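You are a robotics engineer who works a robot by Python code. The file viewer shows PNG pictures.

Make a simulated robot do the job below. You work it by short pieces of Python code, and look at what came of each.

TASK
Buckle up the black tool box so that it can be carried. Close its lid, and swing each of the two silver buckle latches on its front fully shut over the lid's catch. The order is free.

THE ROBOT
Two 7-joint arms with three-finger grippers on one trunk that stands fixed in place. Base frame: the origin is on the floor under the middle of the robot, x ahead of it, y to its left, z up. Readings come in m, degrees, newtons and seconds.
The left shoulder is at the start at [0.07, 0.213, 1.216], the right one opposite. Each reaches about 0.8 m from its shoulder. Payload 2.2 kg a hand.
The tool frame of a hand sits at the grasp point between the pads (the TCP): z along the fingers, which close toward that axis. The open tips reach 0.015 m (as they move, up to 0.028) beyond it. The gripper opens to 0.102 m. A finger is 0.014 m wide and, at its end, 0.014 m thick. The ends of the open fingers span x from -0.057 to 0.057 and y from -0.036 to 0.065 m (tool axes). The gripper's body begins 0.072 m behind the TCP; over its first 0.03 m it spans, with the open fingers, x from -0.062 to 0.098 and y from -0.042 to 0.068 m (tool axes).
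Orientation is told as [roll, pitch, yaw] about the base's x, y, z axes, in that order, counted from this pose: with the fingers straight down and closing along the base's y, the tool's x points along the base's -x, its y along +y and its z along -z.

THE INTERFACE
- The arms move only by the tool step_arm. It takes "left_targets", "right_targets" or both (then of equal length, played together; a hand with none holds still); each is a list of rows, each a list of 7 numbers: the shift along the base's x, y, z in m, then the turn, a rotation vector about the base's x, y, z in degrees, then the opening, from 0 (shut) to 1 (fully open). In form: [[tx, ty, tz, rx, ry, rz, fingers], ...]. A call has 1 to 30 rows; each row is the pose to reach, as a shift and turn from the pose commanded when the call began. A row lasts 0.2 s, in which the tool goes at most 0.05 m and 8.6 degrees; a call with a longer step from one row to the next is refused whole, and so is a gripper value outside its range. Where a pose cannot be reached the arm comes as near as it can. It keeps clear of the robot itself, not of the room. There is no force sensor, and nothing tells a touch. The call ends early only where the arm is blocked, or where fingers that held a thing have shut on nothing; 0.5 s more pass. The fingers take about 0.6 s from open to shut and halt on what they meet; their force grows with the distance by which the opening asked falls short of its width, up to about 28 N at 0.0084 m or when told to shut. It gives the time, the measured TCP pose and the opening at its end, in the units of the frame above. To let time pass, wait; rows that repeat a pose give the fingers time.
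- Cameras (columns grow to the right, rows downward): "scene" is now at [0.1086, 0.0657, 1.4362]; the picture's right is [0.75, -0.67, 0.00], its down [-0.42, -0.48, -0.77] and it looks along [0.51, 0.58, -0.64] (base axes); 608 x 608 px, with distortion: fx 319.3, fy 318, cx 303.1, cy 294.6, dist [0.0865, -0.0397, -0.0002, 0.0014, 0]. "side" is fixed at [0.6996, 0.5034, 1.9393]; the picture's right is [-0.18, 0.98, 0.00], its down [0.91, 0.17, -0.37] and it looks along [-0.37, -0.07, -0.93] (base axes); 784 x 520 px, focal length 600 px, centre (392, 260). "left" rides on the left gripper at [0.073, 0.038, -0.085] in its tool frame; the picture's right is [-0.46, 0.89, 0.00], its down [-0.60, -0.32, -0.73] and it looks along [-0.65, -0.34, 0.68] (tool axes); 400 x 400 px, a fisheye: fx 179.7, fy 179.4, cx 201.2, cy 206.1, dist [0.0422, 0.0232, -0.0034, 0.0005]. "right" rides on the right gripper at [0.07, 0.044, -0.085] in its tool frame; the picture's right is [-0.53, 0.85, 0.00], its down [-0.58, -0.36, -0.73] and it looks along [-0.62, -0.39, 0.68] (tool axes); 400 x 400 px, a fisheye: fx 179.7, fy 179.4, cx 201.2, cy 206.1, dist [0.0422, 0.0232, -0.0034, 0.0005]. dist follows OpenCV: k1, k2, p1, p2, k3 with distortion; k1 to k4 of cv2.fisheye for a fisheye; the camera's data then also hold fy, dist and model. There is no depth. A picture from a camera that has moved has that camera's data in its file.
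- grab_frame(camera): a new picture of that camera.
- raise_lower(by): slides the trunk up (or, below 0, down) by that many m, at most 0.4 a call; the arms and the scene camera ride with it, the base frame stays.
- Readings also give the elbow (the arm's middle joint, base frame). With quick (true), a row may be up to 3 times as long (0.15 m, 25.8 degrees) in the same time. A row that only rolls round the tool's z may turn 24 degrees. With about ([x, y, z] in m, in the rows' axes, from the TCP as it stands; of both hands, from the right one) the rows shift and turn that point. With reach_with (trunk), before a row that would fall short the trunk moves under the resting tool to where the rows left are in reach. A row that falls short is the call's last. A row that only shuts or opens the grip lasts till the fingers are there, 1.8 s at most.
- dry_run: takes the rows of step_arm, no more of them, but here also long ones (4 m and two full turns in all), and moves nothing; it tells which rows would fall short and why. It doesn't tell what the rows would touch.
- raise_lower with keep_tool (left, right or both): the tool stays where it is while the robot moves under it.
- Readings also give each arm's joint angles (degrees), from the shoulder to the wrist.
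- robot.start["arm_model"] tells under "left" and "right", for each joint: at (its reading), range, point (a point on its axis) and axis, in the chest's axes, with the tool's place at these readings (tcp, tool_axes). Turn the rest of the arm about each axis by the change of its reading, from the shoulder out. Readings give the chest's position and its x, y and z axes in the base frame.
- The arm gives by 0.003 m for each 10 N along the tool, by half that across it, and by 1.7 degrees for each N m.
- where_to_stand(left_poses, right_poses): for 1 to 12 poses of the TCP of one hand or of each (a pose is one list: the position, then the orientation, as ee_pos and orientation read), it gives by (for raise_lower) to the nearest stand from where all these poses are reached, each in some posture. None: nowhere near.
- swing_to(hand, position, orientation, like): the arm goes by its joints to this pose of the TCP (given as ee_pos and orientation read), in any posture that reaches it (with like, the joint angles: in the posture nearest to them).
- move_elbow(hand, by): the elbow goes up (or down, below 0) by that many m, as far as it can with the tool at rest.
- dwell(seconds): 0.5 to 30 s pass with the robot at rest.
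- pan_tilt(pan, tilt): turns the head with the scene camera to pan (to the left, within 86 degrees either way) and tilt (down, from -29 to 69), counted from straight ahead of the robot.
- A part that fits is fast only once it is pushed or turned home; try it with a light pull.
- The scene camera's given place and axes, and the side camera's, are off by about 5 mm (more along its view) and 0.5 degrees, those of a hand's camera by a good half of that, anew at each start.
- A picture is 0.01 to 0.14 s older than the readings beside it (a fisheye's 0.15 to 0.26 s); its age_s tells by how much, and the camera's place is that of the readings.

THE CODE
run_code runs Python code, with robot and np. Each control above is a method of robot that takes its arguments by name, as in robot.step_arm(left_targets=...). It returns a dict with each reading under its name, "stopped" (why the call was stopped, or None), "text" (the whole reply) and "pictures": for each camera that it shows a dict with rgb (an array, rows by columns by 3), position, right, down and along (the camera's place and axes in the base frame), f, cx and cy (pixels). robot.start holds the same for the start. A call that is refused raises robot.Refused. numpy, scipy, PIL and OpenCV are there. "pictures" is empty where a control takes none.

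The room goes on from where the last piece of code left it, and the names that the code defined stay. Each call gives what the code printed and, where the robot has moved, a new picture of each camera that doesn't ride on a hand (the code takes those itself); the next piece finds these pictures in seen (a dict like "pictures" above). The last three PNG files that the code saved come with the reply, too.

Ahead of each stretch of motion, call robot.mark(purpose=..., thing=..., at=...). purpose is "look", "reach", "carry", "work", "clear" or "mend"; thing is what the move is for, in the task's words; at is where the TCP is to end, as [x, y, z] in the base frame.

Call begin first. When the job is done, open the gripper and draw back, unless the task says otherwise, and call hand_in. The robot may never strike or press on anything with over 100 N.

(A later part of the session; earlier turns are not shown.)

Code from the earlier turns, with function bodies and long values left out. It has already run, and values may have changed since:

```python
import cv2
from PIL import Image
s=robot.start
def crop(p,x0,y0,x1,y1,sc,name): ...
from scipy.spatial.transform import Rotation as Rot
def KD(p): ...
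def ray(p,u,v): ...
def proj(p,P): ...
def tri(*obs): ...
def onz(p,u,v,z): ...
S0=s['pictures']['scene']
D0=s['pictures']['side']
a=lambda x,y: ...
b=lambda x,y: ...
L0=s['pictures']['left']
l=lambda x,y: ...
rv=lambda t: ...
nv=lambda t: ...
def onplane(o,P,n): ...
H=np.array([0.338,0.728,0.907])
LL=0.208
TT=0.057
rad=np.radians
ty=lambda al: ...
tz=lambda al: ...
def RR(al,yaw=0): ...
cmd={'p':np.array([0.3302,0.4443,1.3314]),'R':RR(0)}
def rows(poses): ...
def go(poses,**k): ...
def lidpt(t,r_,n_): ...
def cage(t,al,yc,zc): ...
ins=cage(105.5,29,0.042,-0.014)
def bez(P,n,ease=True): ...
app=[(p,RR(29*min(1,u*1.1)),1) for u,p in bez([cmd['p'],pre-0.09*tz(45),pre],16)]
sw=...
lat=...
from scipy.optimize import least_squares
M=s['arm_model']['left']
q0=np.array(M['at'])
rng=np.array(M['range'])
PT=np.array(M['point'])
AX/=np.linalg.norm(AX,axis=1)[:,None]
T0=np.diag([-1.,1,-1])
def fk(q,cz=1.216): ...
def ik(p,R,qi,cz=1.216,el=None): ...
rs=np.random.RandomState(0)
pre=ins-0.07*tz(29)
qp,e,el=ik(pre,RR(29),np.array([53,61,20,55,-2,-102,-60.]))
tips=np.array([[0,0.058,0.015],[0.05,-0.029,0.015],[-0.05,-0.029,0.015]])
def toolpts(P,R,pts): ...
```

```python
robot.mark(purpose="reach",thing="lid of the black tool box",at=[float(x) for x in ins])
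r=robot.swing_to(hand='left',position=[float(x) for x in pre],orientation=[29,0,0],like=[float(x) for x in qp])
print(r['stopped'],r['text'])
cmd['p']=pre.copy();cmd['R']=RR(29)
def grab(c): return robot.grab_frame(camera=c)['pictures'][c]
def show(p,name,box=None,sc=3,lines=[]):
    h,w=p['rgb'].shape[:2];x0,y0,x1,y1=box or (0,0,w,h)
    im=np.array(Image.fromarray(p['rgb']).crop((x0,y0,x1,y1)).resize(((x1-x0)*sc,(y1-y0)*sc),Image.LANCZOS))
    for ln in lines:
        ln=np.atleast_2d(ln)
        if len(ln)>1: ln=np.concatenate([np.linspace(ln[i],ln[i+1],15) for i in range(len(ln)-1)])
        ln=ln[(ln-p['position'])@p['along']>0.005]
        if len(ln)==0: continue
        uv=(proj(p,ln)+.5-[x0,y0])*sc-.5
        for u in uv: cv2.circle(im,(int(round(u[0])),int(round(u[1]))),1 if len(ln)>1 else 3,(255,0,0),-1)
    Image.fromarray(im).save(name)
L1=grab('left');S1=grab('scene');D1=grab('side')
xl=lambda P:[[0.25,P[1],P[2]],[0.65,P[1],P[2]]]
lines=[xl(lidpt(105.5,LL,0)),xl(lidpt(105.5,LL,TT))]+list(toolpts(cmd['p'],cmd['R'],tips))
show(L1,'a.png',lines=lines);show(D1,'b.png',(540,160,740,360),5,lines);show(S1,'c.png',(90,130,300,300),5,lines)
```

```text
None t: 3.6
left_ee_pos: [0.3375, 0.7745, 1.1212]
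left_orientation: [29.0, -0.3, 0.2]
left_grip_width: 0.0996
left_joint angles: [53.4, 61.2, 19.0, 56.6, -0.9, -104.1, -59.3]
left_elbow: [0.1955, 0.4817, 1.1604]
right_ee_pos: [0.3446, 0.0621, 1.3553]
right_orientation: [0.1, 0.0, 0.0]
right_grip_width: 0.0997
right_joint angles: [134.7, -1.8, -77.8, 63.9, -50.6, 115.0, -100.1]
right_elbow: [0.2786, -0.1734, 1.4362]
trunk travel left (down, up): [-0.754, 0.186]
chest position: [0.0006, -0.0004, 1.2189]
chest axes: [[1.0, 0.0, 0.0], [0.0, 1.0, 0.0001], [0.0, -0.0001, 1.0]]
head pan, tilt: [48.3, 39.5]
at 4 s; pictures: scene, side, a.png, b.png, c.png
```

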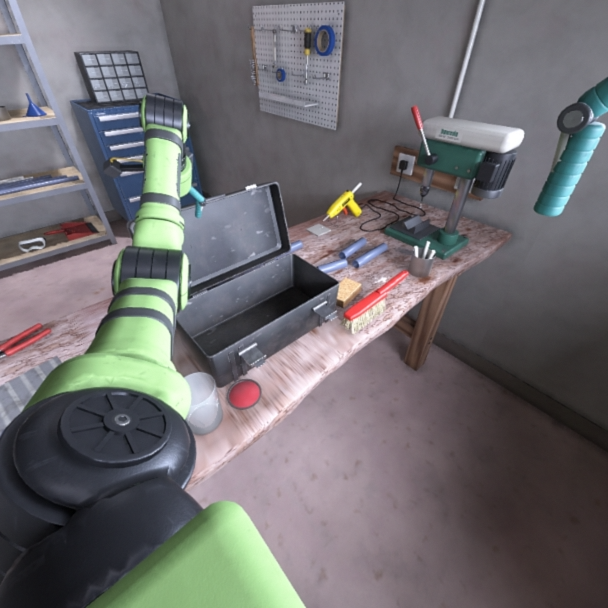

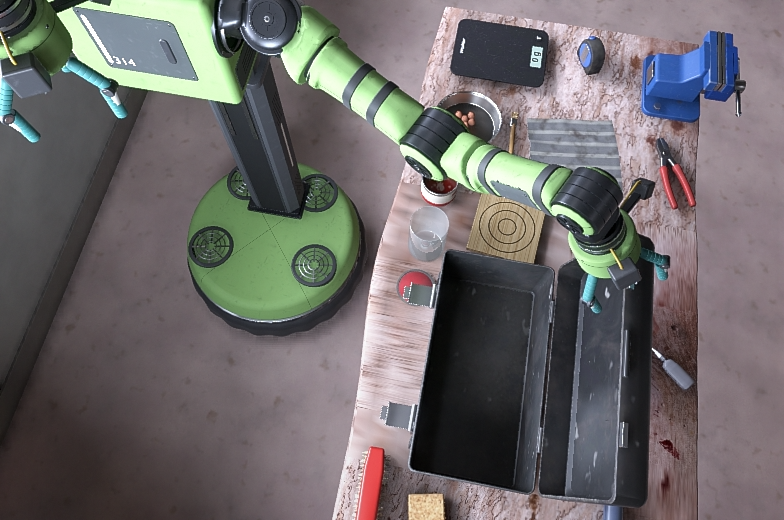

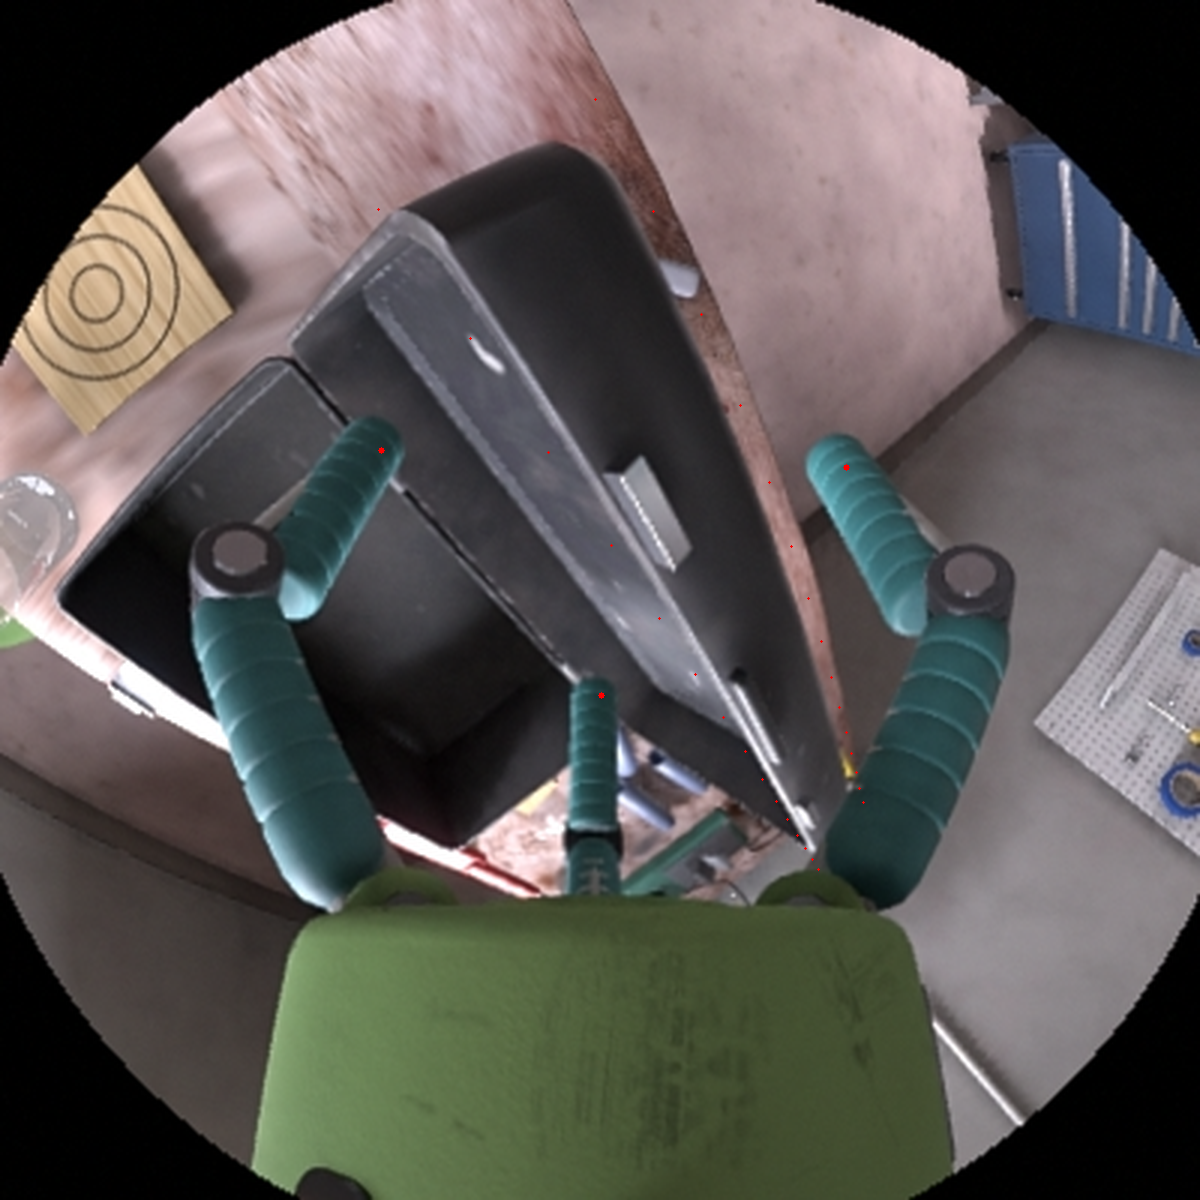

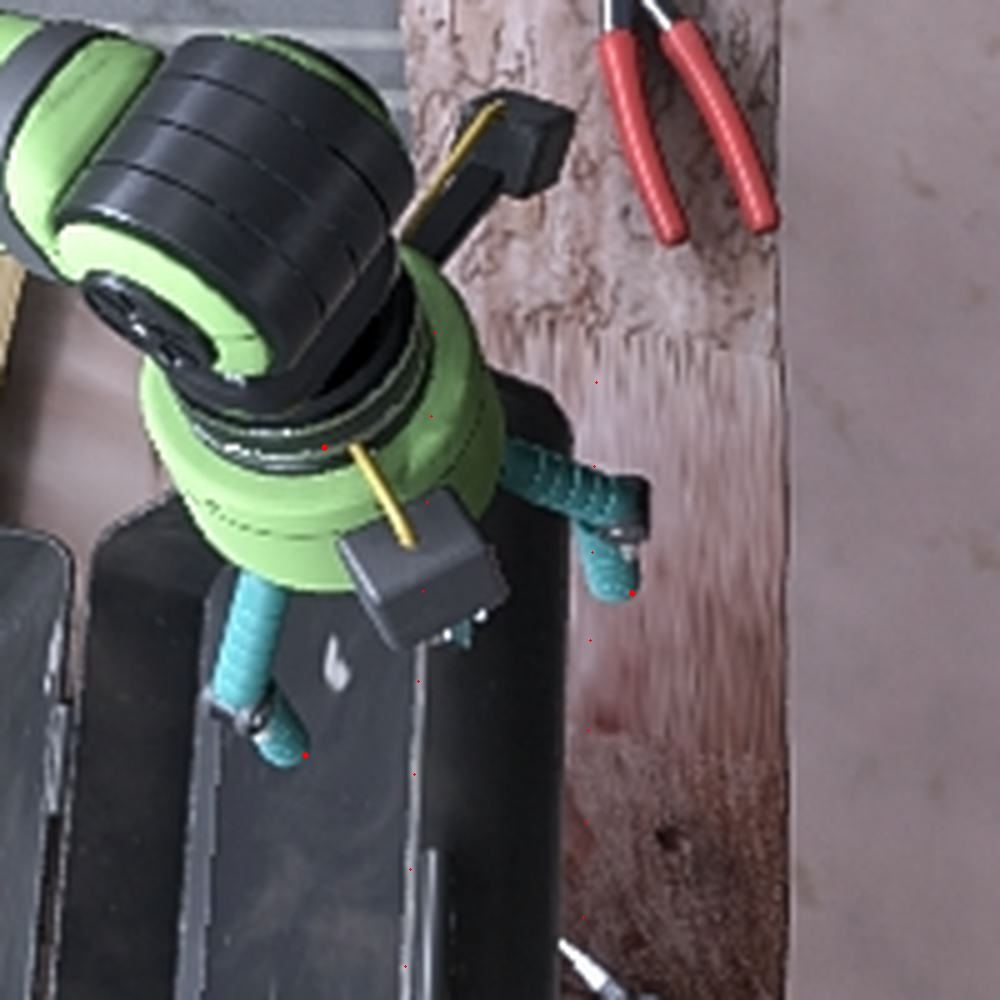

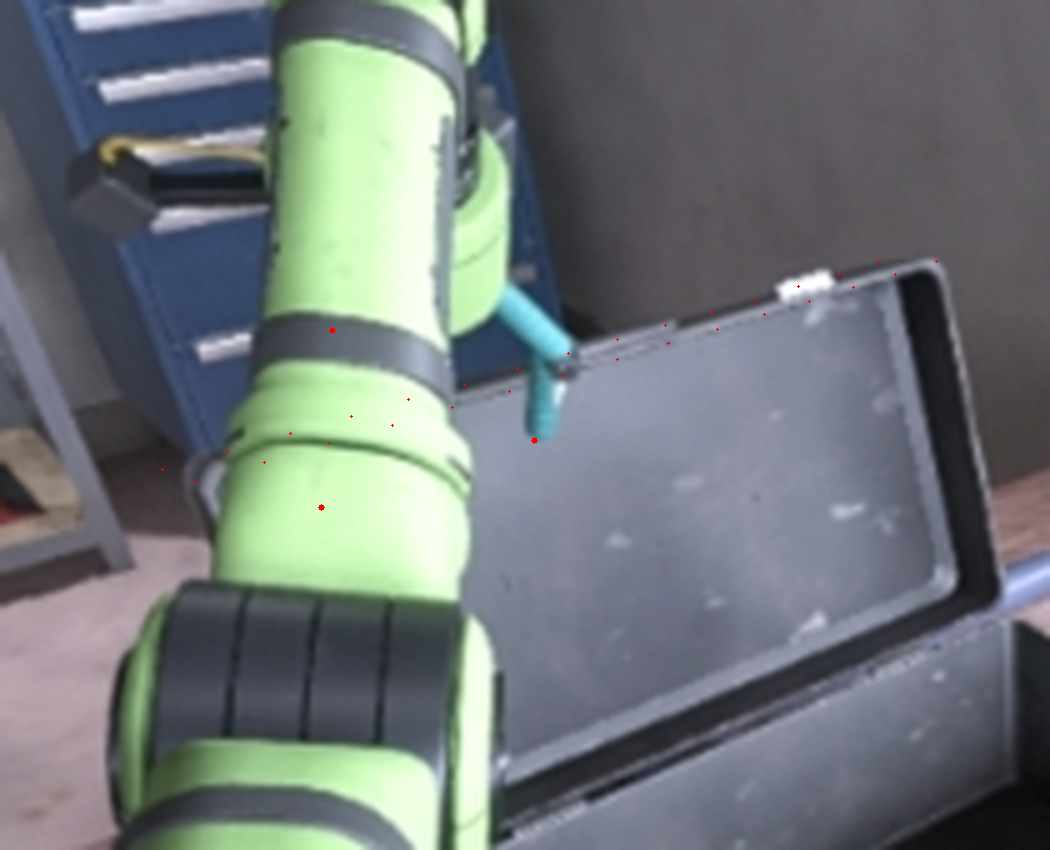

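```python
from scipy.interpolate import PchipInterpolator as PI
r=go([(p,RR(29),1) for u,p in bez([pre,ins],5)])
L2=grab('left')
tab=np.array([(6,78,.035,-.009),(12,73.5,.035,-.010),(30,58,.035,-.012),(50,42,.037,-.015),(70,32,.050,-.016),(90,29,.055,-.014),(100,29,.053,-.014),(105.5,29,.042,-.014)])
F=PI(tab[:,0],tab[:,1:])
ths=[105.5+(12-105.5)*u for u,_ in bez([[0],[1]],24)]
path=[(cage(t,*F(t)),RR(F(t)[0]),1) for t in ths]
if r['stopped'] is None:
    robot.mark(purpose="work",thing="lid of the black tool box",at=[float(x) for x in path[-1][0]])
    r=go(path)
L3=grab('left');S3=grab('scene');D3=grab('side')
show(L2,'a.png',sc=2);show(L3,'b.png');show(S3,'c.png',(150,230,370,420),5)
```

```text
stopped None cmd [0.338  0.8086 1.0596] [29.  0.  0.]
t: 5.0
left_ee_pos: [0.3382, 0.8089, 1.0605]
left_orientation: [29.0, -0.3, 0.2]
left_grip_width: 0.0996
left_joint angles: [52.7, 61.3, 19.5, 42.9, -0.5, -90.1, -59.1]
left_elbow: [0.1942, 0.483, 1.1552]
right_ee_pos: [0.3447, 0.0622, 1.3553]
right_orientation: [0.1, 0.0, 0.0]
right_grip_width: 0.0997
right_joint angles: [134.7, -1.8, -77.8, 63.9, -50.6, 115.0, -100.1]
right_elbow: [0.2786, -0.1734, 1.4362]
left joints allow a turn about the tool's z of: [120.0, -250.0]
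trunk travel left (down, up): [-0.754, 0.186]
chest position: [0.0006, -0.0002, 1.2189]
chest axes: [[1.0, 0.0, 0.0], [0.0, 1.0, -0.0001], [0.0, 0.0001, 1.0]]
head pan, tilt: [48.3, 39.5]
stopped None cmd [0.338  0.536  0.9696] [73.5  0.   0. ]
t: 10.4
left_ee_pos: [0.3381, 0.5378, 0.9679]
left_orientation: [73.6, 0.0, -0.2]
left_grip_width: 0.0996
left_joint angles: [4.1, -5.0, 28.5, 118.3, -66.0, -72.2, -39.0]
left_elbow: [0.1189, 0.2029, 0.9158]
right_ee_pos: [0.344, 0.0615, 1.354]
right_orientation: [0.1, 0.1, 0.0]
right_grip_width: 0.0997
right_joint angles: [134.9, -1.9, -77.8, 63.6, -50.6, 115.2, -100.3]
right_elbow: [0.2804, -0.1764, 1.4306]
left joints allow a turn about the tool's z of: [160.0, -50.0]
trunk travel left (down, up): [-0.754, 0.186]
chest position: [-0.0001, -0.0005, 1.2162]
chest axes: [[1.0, 0.0, -0.0001], [0.0, 1.0, -0.0005], [0.0001, 0.0005, 1.0]]
head pan, tilt: [48.3, 39.5]
at 10 s; pictures: scene, side, a.png, b.png, c.png
```

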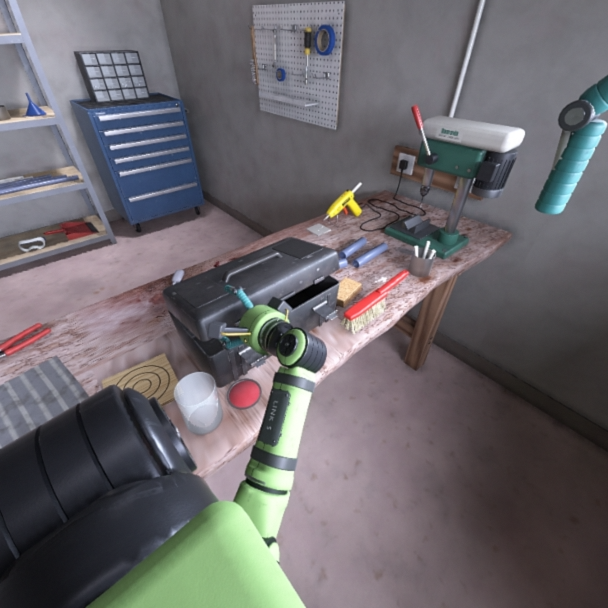

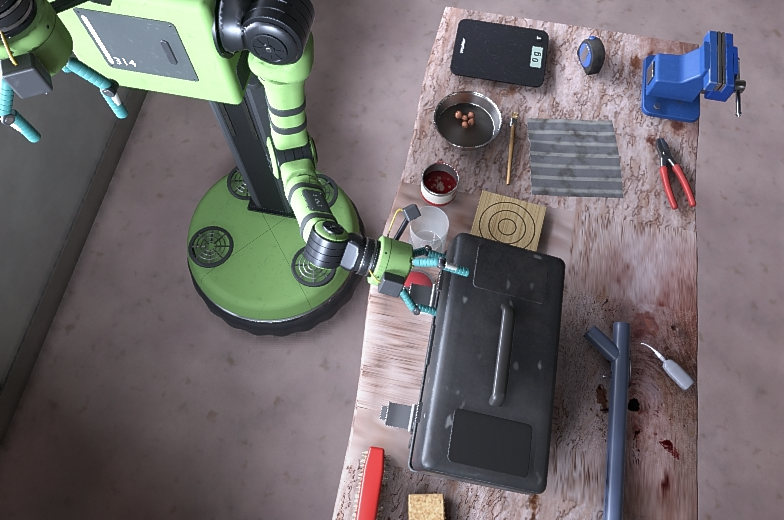

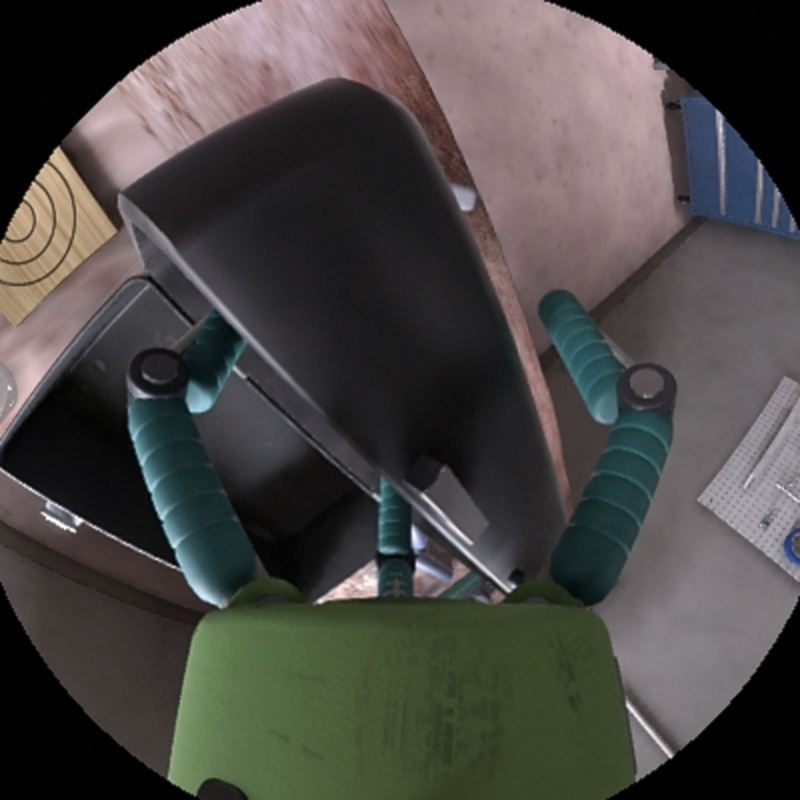

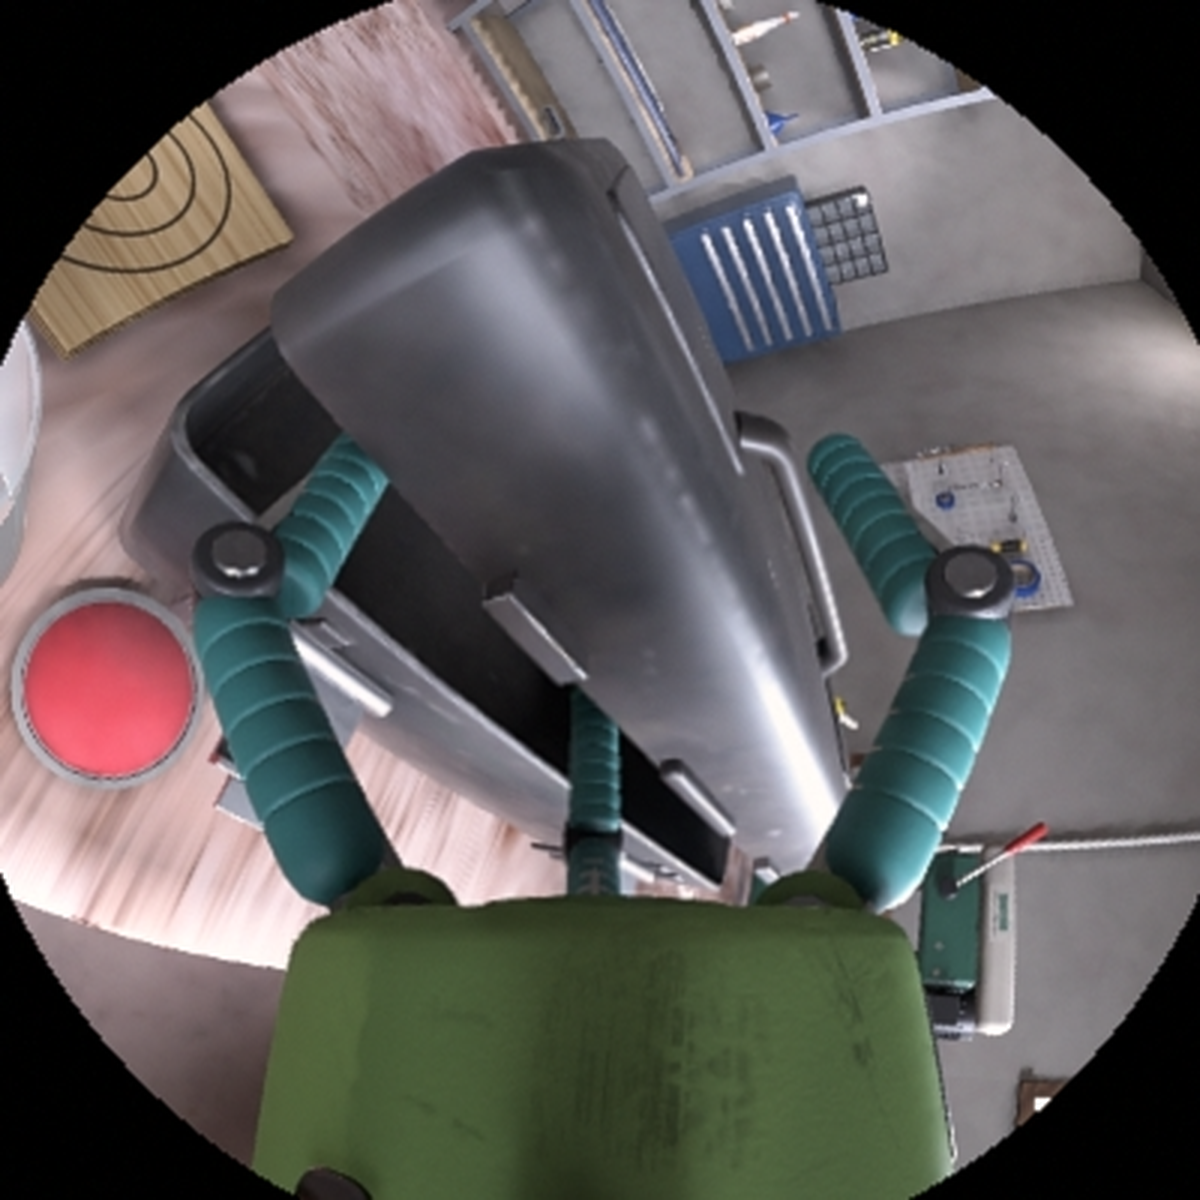

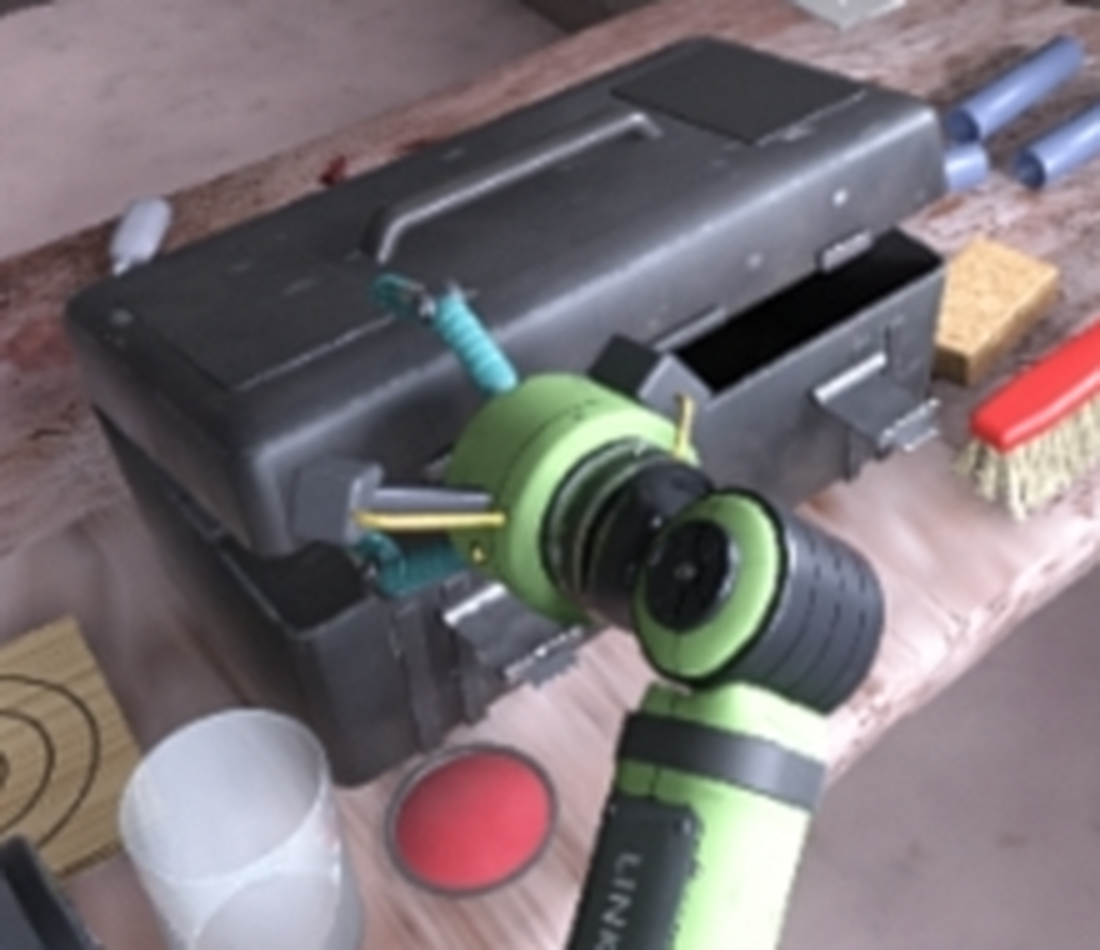

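```python
show(L3,'a.png',(40,120,200,290),6)
show(L1,'b.png',(0,100,130,260),6)
show(L3,'c.png',(160,240,280,310),9)
for p in (L1,L2,L3):print(p['position'],p['along'])
```

```text
[0.2631 0.7671 1.2119] [ 0.6497  0.033  -0.7594]
[0.2626 0.8005 1.151 ] [ 0.6511  0.0319 -0.7582]
[0.2622 0.4672 1.0256] [ 0.6497  0.5569 -0.5174]
at 10 s; pictures: a.png, b.png, c.png
```

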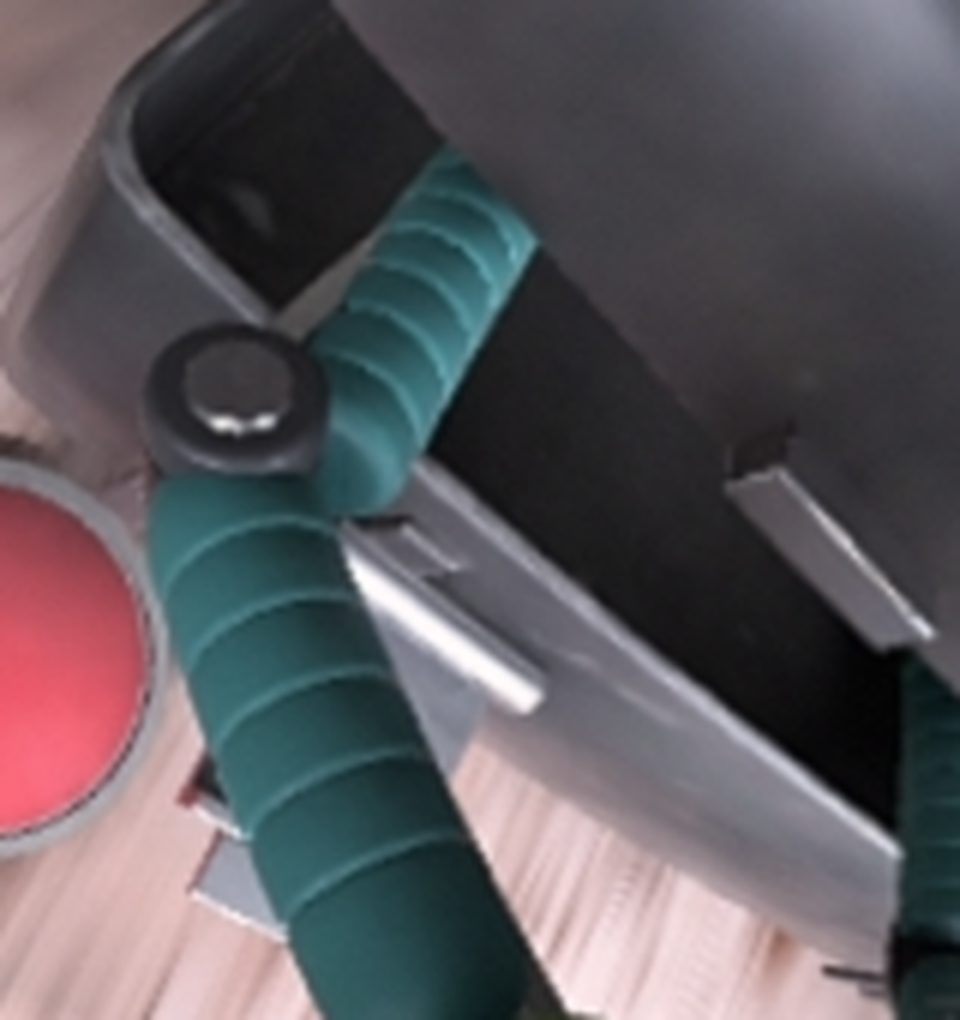

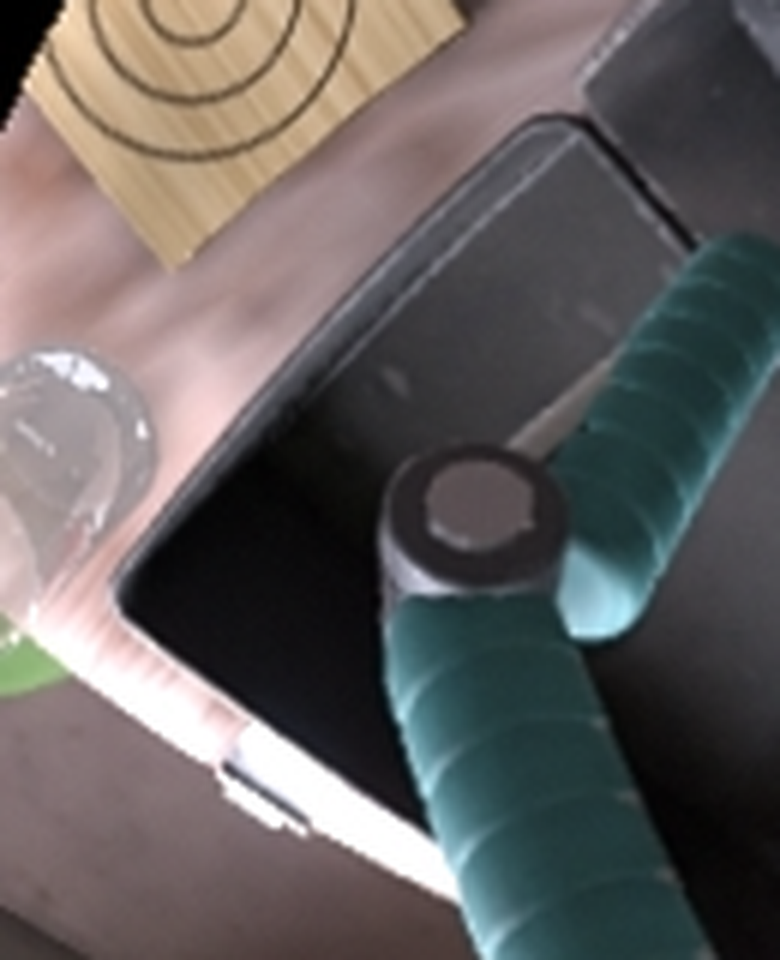

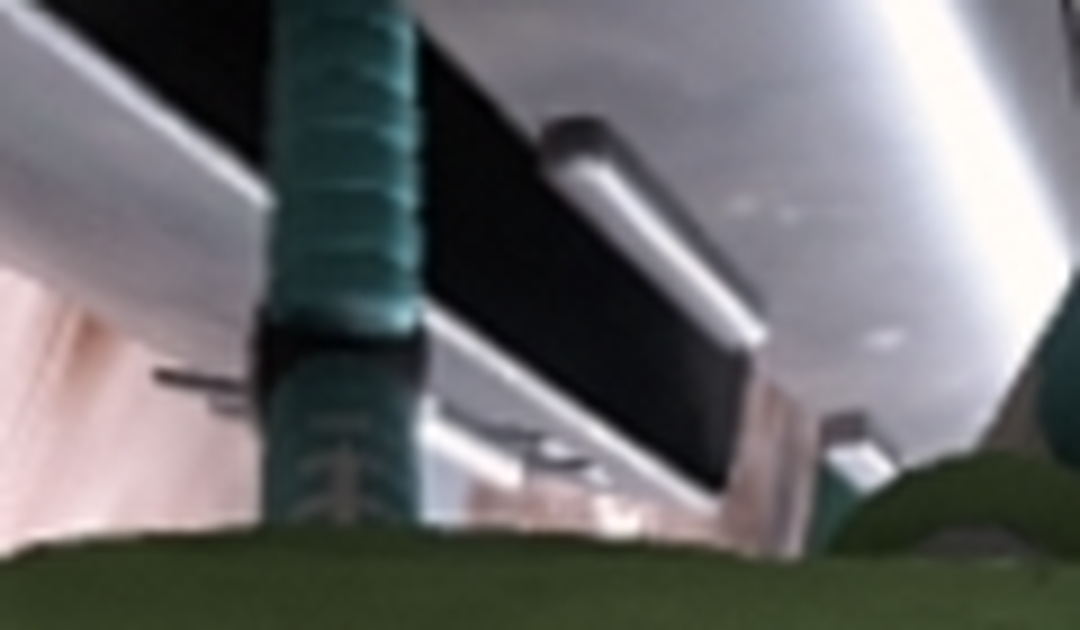

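```python
def C(p,x0=0,y0=0,sc=1): return lambda x,y:(p,x0+(x+.5)/sc-.5,y0+(y+.5)/sc-.5)
for p in (L0,L1,L2,L3):p['k']=0
for p in (S0,S1,S3):p['k']=1
for p in (D0,D1,D3):p['k']=2
l3=C(L3,40,120,6);l1=C(L1,0,100,6);l3f=C(L3,sc=3);l1f=C(L1,sc=3);l2=C(L2,sc=2);l3c=C(L3,160,240,9)
sL=C(S0,225,330,14);dR=C(D0,370,385,14);d1=C(D1,540,160,5);s1=C(S1,90,130,5);s0h=C(S0,90,0,4);d0h=C(D0,320,40,5)
OB={'FL':[a(400,749),b(262,121),l(547,109),l3(118,148),l1(115,596)],
'BL':[a(238,552),b(581,174),l(727,43),l1(558,117)],
'FR':[a(914,448),b(150,778),l3c(722,503),l1f(455,847)],
'bd1':[a(218,735),l1(467,24),l3f(293,241),l(661,21)],
'bd2':[b(319,116),l1(174,271),l3f(65,357),l(546,52)],
'bdc':[a(130,866),b(441,50),l1f(96,293)],
'red':[a(538,895),b(168,228),l(517,159),l3f(109,689)],
'hL1':[sL(442,192),b(215,293),l3(536,697)],
'hL0':[sL(197,333),b(223,224)],
'hR0':[a(813,557),dR(607,268)],'hR1':[a(866,528),dR(548,645),l3c(522,472)],
'tabL0':[sL(450,525),l3(192,893),b(135,230)],
'hookL0':[sL(365,483),l3(180,800),b(155,218)],
'catL0':[a(202,163),b(815,174),l1f(619,475),l2(421,490)],
'catL1':[a(260,150),b(812,237),l1f(675,568),l2(473,544)]}
# points fixed on the tool
poseof={id(L0):(np.array(s['left_ee_pos']),RR(0)),id(L1):(np.array([0.3375,0.7745,1.1212]),RR(29))}
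poseof[id(S0)]=poseof[id(D0)]=poseof[id(L0)];poseof[id(S1)]=poseof[id(D1)]=poseof[id(L1)]
TO={'A':[l(692,381),d0h(625,645),d1(615,585),l1f(835,458)],'B':[l(313,367),s0h(488,628),l1f(378,441)],'C':[l(494,578),s0h(779,565),d0h(220,768),d1(287,750),s1(541,430),l1f(593,690)]}
tipc={'A':[0,0.0575,0.0145],'B':[0.0498,-0.02875,0.0145],'C':[-0.0498,-0.02875,0.0145]}
def adj(p,c):
    R=np.array([p['right'],p['down'],p['along']]);q=dict(p);q['position']=p['position']+c[:3]@R
    R2=Rot.from_rotvec(c[3:]).as_matrix()@R;q['right'],q['down'],q['along']=R2;return q
def BA():
    names=list(OB);X0=np.array([tri(*OB[n])[0] for n in names])
    sg=np.array([[.003]*3+[.006]*3,[.005,.005,.008]+[.009]*3,[.005,.005,.008]+[.009]*3])
    def f(v):
        c=v[:18].reshape(3,6);X=v[19:].reshape(-1,3);e=[(c/sg).ravel(),[v[18]/.002]]
        for n,x in zip(names,X):
            for p,u,w in OB[n]: e.append((proj(adj(p,c[p['k']]),x)[0]-[u,w])/0.6)
        for n in TO:
            for p,u,w in TO[n]: e.append((proj(adj(p,c[p['k']]),toolpts(*poseof[id(p)],np.array(tipc[n])+[0,0,v[18]]))[0]-[u,w])/1.2)
        return np.concatenate(e)
    r=least_squares(f,np.r_[np.zeros(19),X0.ravel()],loss='soft_l1',x_scale=0.01)
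    print('rms',np.sqrt((r.fun**2).mean()),r.x[18]);print(r.x[:18].reshape(3,6).round(4))
    X=dict(zip(names,r.x[19:].reshape(-1,3)))
    for n in X:print(n,X[n].round(4))
    return r.x[:18].reshape(3,6),X
CC,X=BA()
```

```text
rms 0.8071747130516197 0.0006302441090350953
[[ 0.0014  0.0013 -0.0018  0.0053 -0.0028  0.0023]
 [-0.004   0.0057  0.0122 -0.0048  0.0009  0.005 ]
 [ 0.0021 -0.      0.0091  0.0048 -0.0043  0.    ]]
FL [0.2553 0.5303 0.8962]
BL [0.2556 0.7283 0.9012]
FR [0.6467 0.5296 0.8979]
bd1 [0.2069 0.7119 0.7861]
bd2 [0.1928 0.5719 0.7842]
bdc [0.1299 0.649  0.7873]
red [0.2935 0.4835 0.7792]
hL1 [0.3614 0.5198 0.87  ]
hL0 [0.3151 0.5186 0.8697]
hR0 [0.539  0.517  0.8717]
hR1 [0.5852 0.5177 0.8732]
tabL0 [0.326  0.4652 0.8623]
hookL0 [0.317  0.476  0.8655]
catL0 [0.3226 0.7957 1.1077]
catL1 [0.3561 0.7955 1.1084]
at 10 s; pictures: none, as the robot has not moved
```

```python
P3=np.array([0.3381,0.5378,0.9679])
for c in (np.zeros(6),CC[0]):
    A3=adj(L3,c);k=C(A3,40,120,6)
    for q in [(440,135),(545,245),(640,355)]:
        x=onplane(k(*q),P3-0.0217*ty(73.6),ty(73.6));print('lid rim',x.round(4),((x-P3)@tz(73.6)).round(4))
    yy=x[1]-0.205*(1-np.cos(rad(13)))
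    for q in [(200,265),(480,520),(700,705),(880,850)]: print('box rim',onplane(k(*q),np.array([0,yy+0.001,0]),np.array([0,1.,0])).round(4))
for n in ['FL','bd1','bd2','FR','catL0','catL1']:
    print(n,tri(*[o for o in OB[n] if o[0]['k']==0]),tri(*[(adj(o[0],CC[0]),o[1],o[2]) for o in OB[n] if o[0]['k']==0]))
```

```text
lid rim [0.2748 0.5274 0.9483] -0.0044
lid rim [0.2888 0.5283 0.9481] -0.0036
lid rim [0.3031 0.5278 0.9482] -0.0041
box rim [0.2706 0.5235 0.9055]
box rim [0.3171 0.5235 0.9059]
box rim [0.364  0.5235 0.9053]
box rim [0.4206 0.5235 0.9027]
lid rim [0.276  0.5269 0.9485] -0.005
lid rim [0.2903 0.5277 0.9483] -0.0042
lid rim [0.305  0.5272 0.9484] -0.0047
box rim [0.2719 0.5229 0.9044]
box rim [0.3198 0.5229 0.9046]
box rim [0.3682 0.5229 0.9038]
box rim [0.4273 0.5229 0.9009]
FL (array([0.253 , 0.5321, 0.8952]), [0.0011, 0.0015, 0.0006]) (array([0.255 , 0.5312, 0.897 ]), [0.0018, 0.0014, 0.0008])
bd1 (array([0.2048, 0.7124, 0.7861]), [0.0008, 0.0008, 0.0008]) (array([0.2071, 0.7117, 0.7866]), [0.0005, 0.0004, 0.0001])
bd2 (array([0.1899, 0.5731, 0.7835]), [0.0003, 0.0013, 0.0011]) (array([0.1924, 0.5719, 0.785 ]), [0.0003, 0.0006, 0.0007])
FR (array([0.6411, 0.5323, 0.8944]), [0.0019, 0.0019]) (array([0.6473, 0.5298, 0.8964]), [0.0018, 0.0018])
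catL0 (array([0.3249, 0.7953, 1.1023]), [0.0, 0.0]) (array([0.326 , 0.7954, 1.1049]), [0.0, 0.0])
catL1 (array([0.3567, 0.7953, 1.1046]), [0.0002, 0.0002]) (array([0.3578, 0.7954, 1.1074]), [0.0003, 0.0003])
at 10 s; pictures: none, as the robot has not moved
```

```python
V=lambda *x:np.array(x,float)
low=[(V(.338,.535,.964),RR(75),1),(V(.338,.532,.955),RR(77.5),1),(V(.338,.528,.948),RR(79.5),1),(V(.338,.523,.9452),RR(80),1),(V(.338,.517,.9445),RR(80),1),(V(.338,.511,.944),RR(80),1),(V(.338,.502,.943),RR(80),1),(V(.338,.488,.941),RR(80),1)]
out=[(V(.338,.47,.937),RR(80),.8),(V(.338,.45,.929),RR(80),.5),(V(.338,.434,.917),RR(80),.2),(V(.338,.423,.90),RR(80),0),(V(.338,.419,.885),RR(80),0)]
lat=[(V(.338,.419,.84),RR(80),0),(V(.338,.455,.84),RR(80),0),(V(.338,.49,.91),RR(80),0),(V(.36,.45,.91),RR(80),0)]
for yw in (0,-10,-20):
    dx=0.028*np.sin(rad(yw))
    print(yw,robot.dry_run(left_targets=rows(low+out+lat+[(V(.562+dx,.419,.84),RR(80,yw),0),(V(.562+dx,.455,.84),RR(80,yw),0),(V(.562+dx,.49,.91),RR(80,yw),0)]))['text'])
```

```text
0 left hand would fall short: row 18, 19 (row 18: the arm is stretched; short by 0.016 m and 0.0 degrees; another posture of the arm reaches the last pose; with reach_with the robot looks for a place from which the rows are in reach)
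-10 every row is in reach
-20 every row is in reach
at 10 s; pictures: scene, side
```

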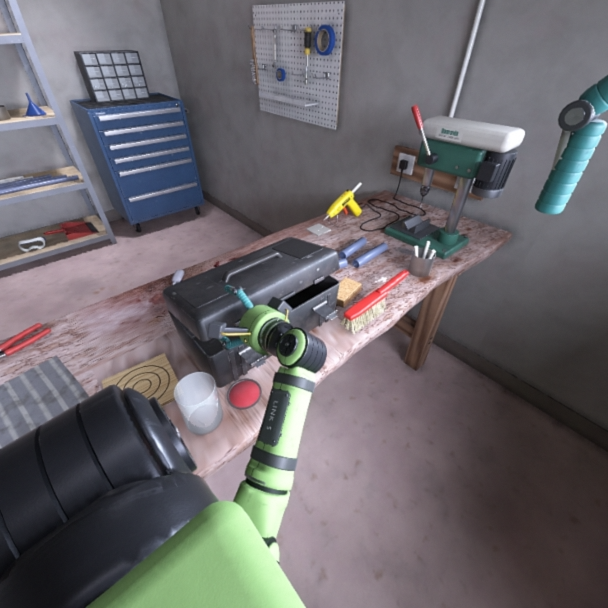

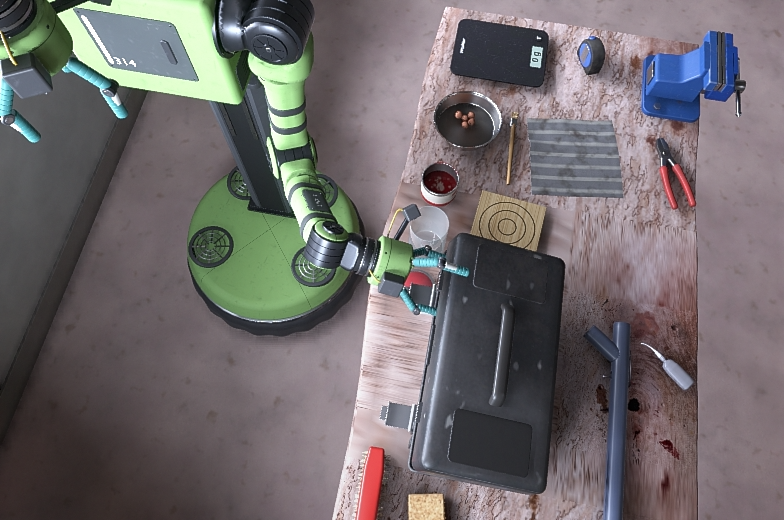

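```python
robot.mark(purpose="work",thing="lid of the black tool box",at=[.338,.488,.941])
r=go(low)
L4=grab('left')
if r['stopped'] is None:
    robot.mark(purpose="reach",thing="near silver buckle latch",at=[.338,.455,.84])
    r=go(out)
L5=grab('left');S5=grab('scene');D5=grab('side')
show(L4,'a.png');show(L5,'b.png');show(D5,'c.png',(330,220,470,360),7)
```

```text
stopped None cmd [0.338 0.488 0.941] [80.  0.  0.]
t: 12.4
left_ee_pos: [0.3363, 0.4888, 0.941]
left_orientation: [79.8, 0.0, -0.2]
left_grip_width: 0.0996
left_joint angles: [-2.0, -10.5, 21.2, 114.4, -80.9, -70.1, -24.1]
left_elbow: [0.0859, 0.1685, 0.921]
right_ee_pos: [0.3439, 0.061, 1.354]
right_orientation: [0.1, 0.1, 0.0]
right_grip_width: 0.0997
right_joint angles: [134.8, -1.9, -77.8, 63.6, -50.6, 115.2, -100.3]
right_elbow: [0.2804, -0.1764, 1.4306]
left joints allow a turn about the tool's z of: [150.0, -30.0]
trunk travel left (down, up): [-0.754, 0.186]
chest position: [-0.0002, -0.0009, 1.2162]
chest axes: [[1.0, 0.0, 0.0], [0.0, 1.0, -0.0001], [0.0, 0.0001, 1.0]]
head pan, tilt: [48.3, 39.5]
stopped None cmd [0.338 0.419 0.885] [80.  0.  0.]
t: 13.9
left_ee_pos: [0.3375, 0.4185, 0.8847]
left_orientation: [80.0, -0.1, 0.1]
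left_grip_width: 0.0002
left_joint angles: [-7.1, -8.8, 6.5, 105.4, -86.8, -82.9, -8.4]
left_elbow: [0.06, 0.1693, 0.9156]
right_ee_pos: [0.3431, 0.0612, 1.3548]
right_orientation: [0.1, 0.0, 0.0]
right_grip_width: 0.0997
right_joint angles: [134.8, -1.9, -77.8, 63.7, -50.6, 115.2, -100.2]
right_elbow: [0.277, -0.175, 1.4357]
left joints allow a turn about the tool's z of: [160.0, -170.0]
trunk travel left (down, up): [-0.754, 0.186]
chest position: [-0.0004, -0.0003, 1.2171]
chest axes: [[1.0, 0.0, 0.0], [0.0, 1.0, 0.0001], [0.0, -0.0001, 1.0]]
head pan, tilt: [48.3, 39.5]
at 14 s; pictures: scene, side, a.png, b.png, c.png
```

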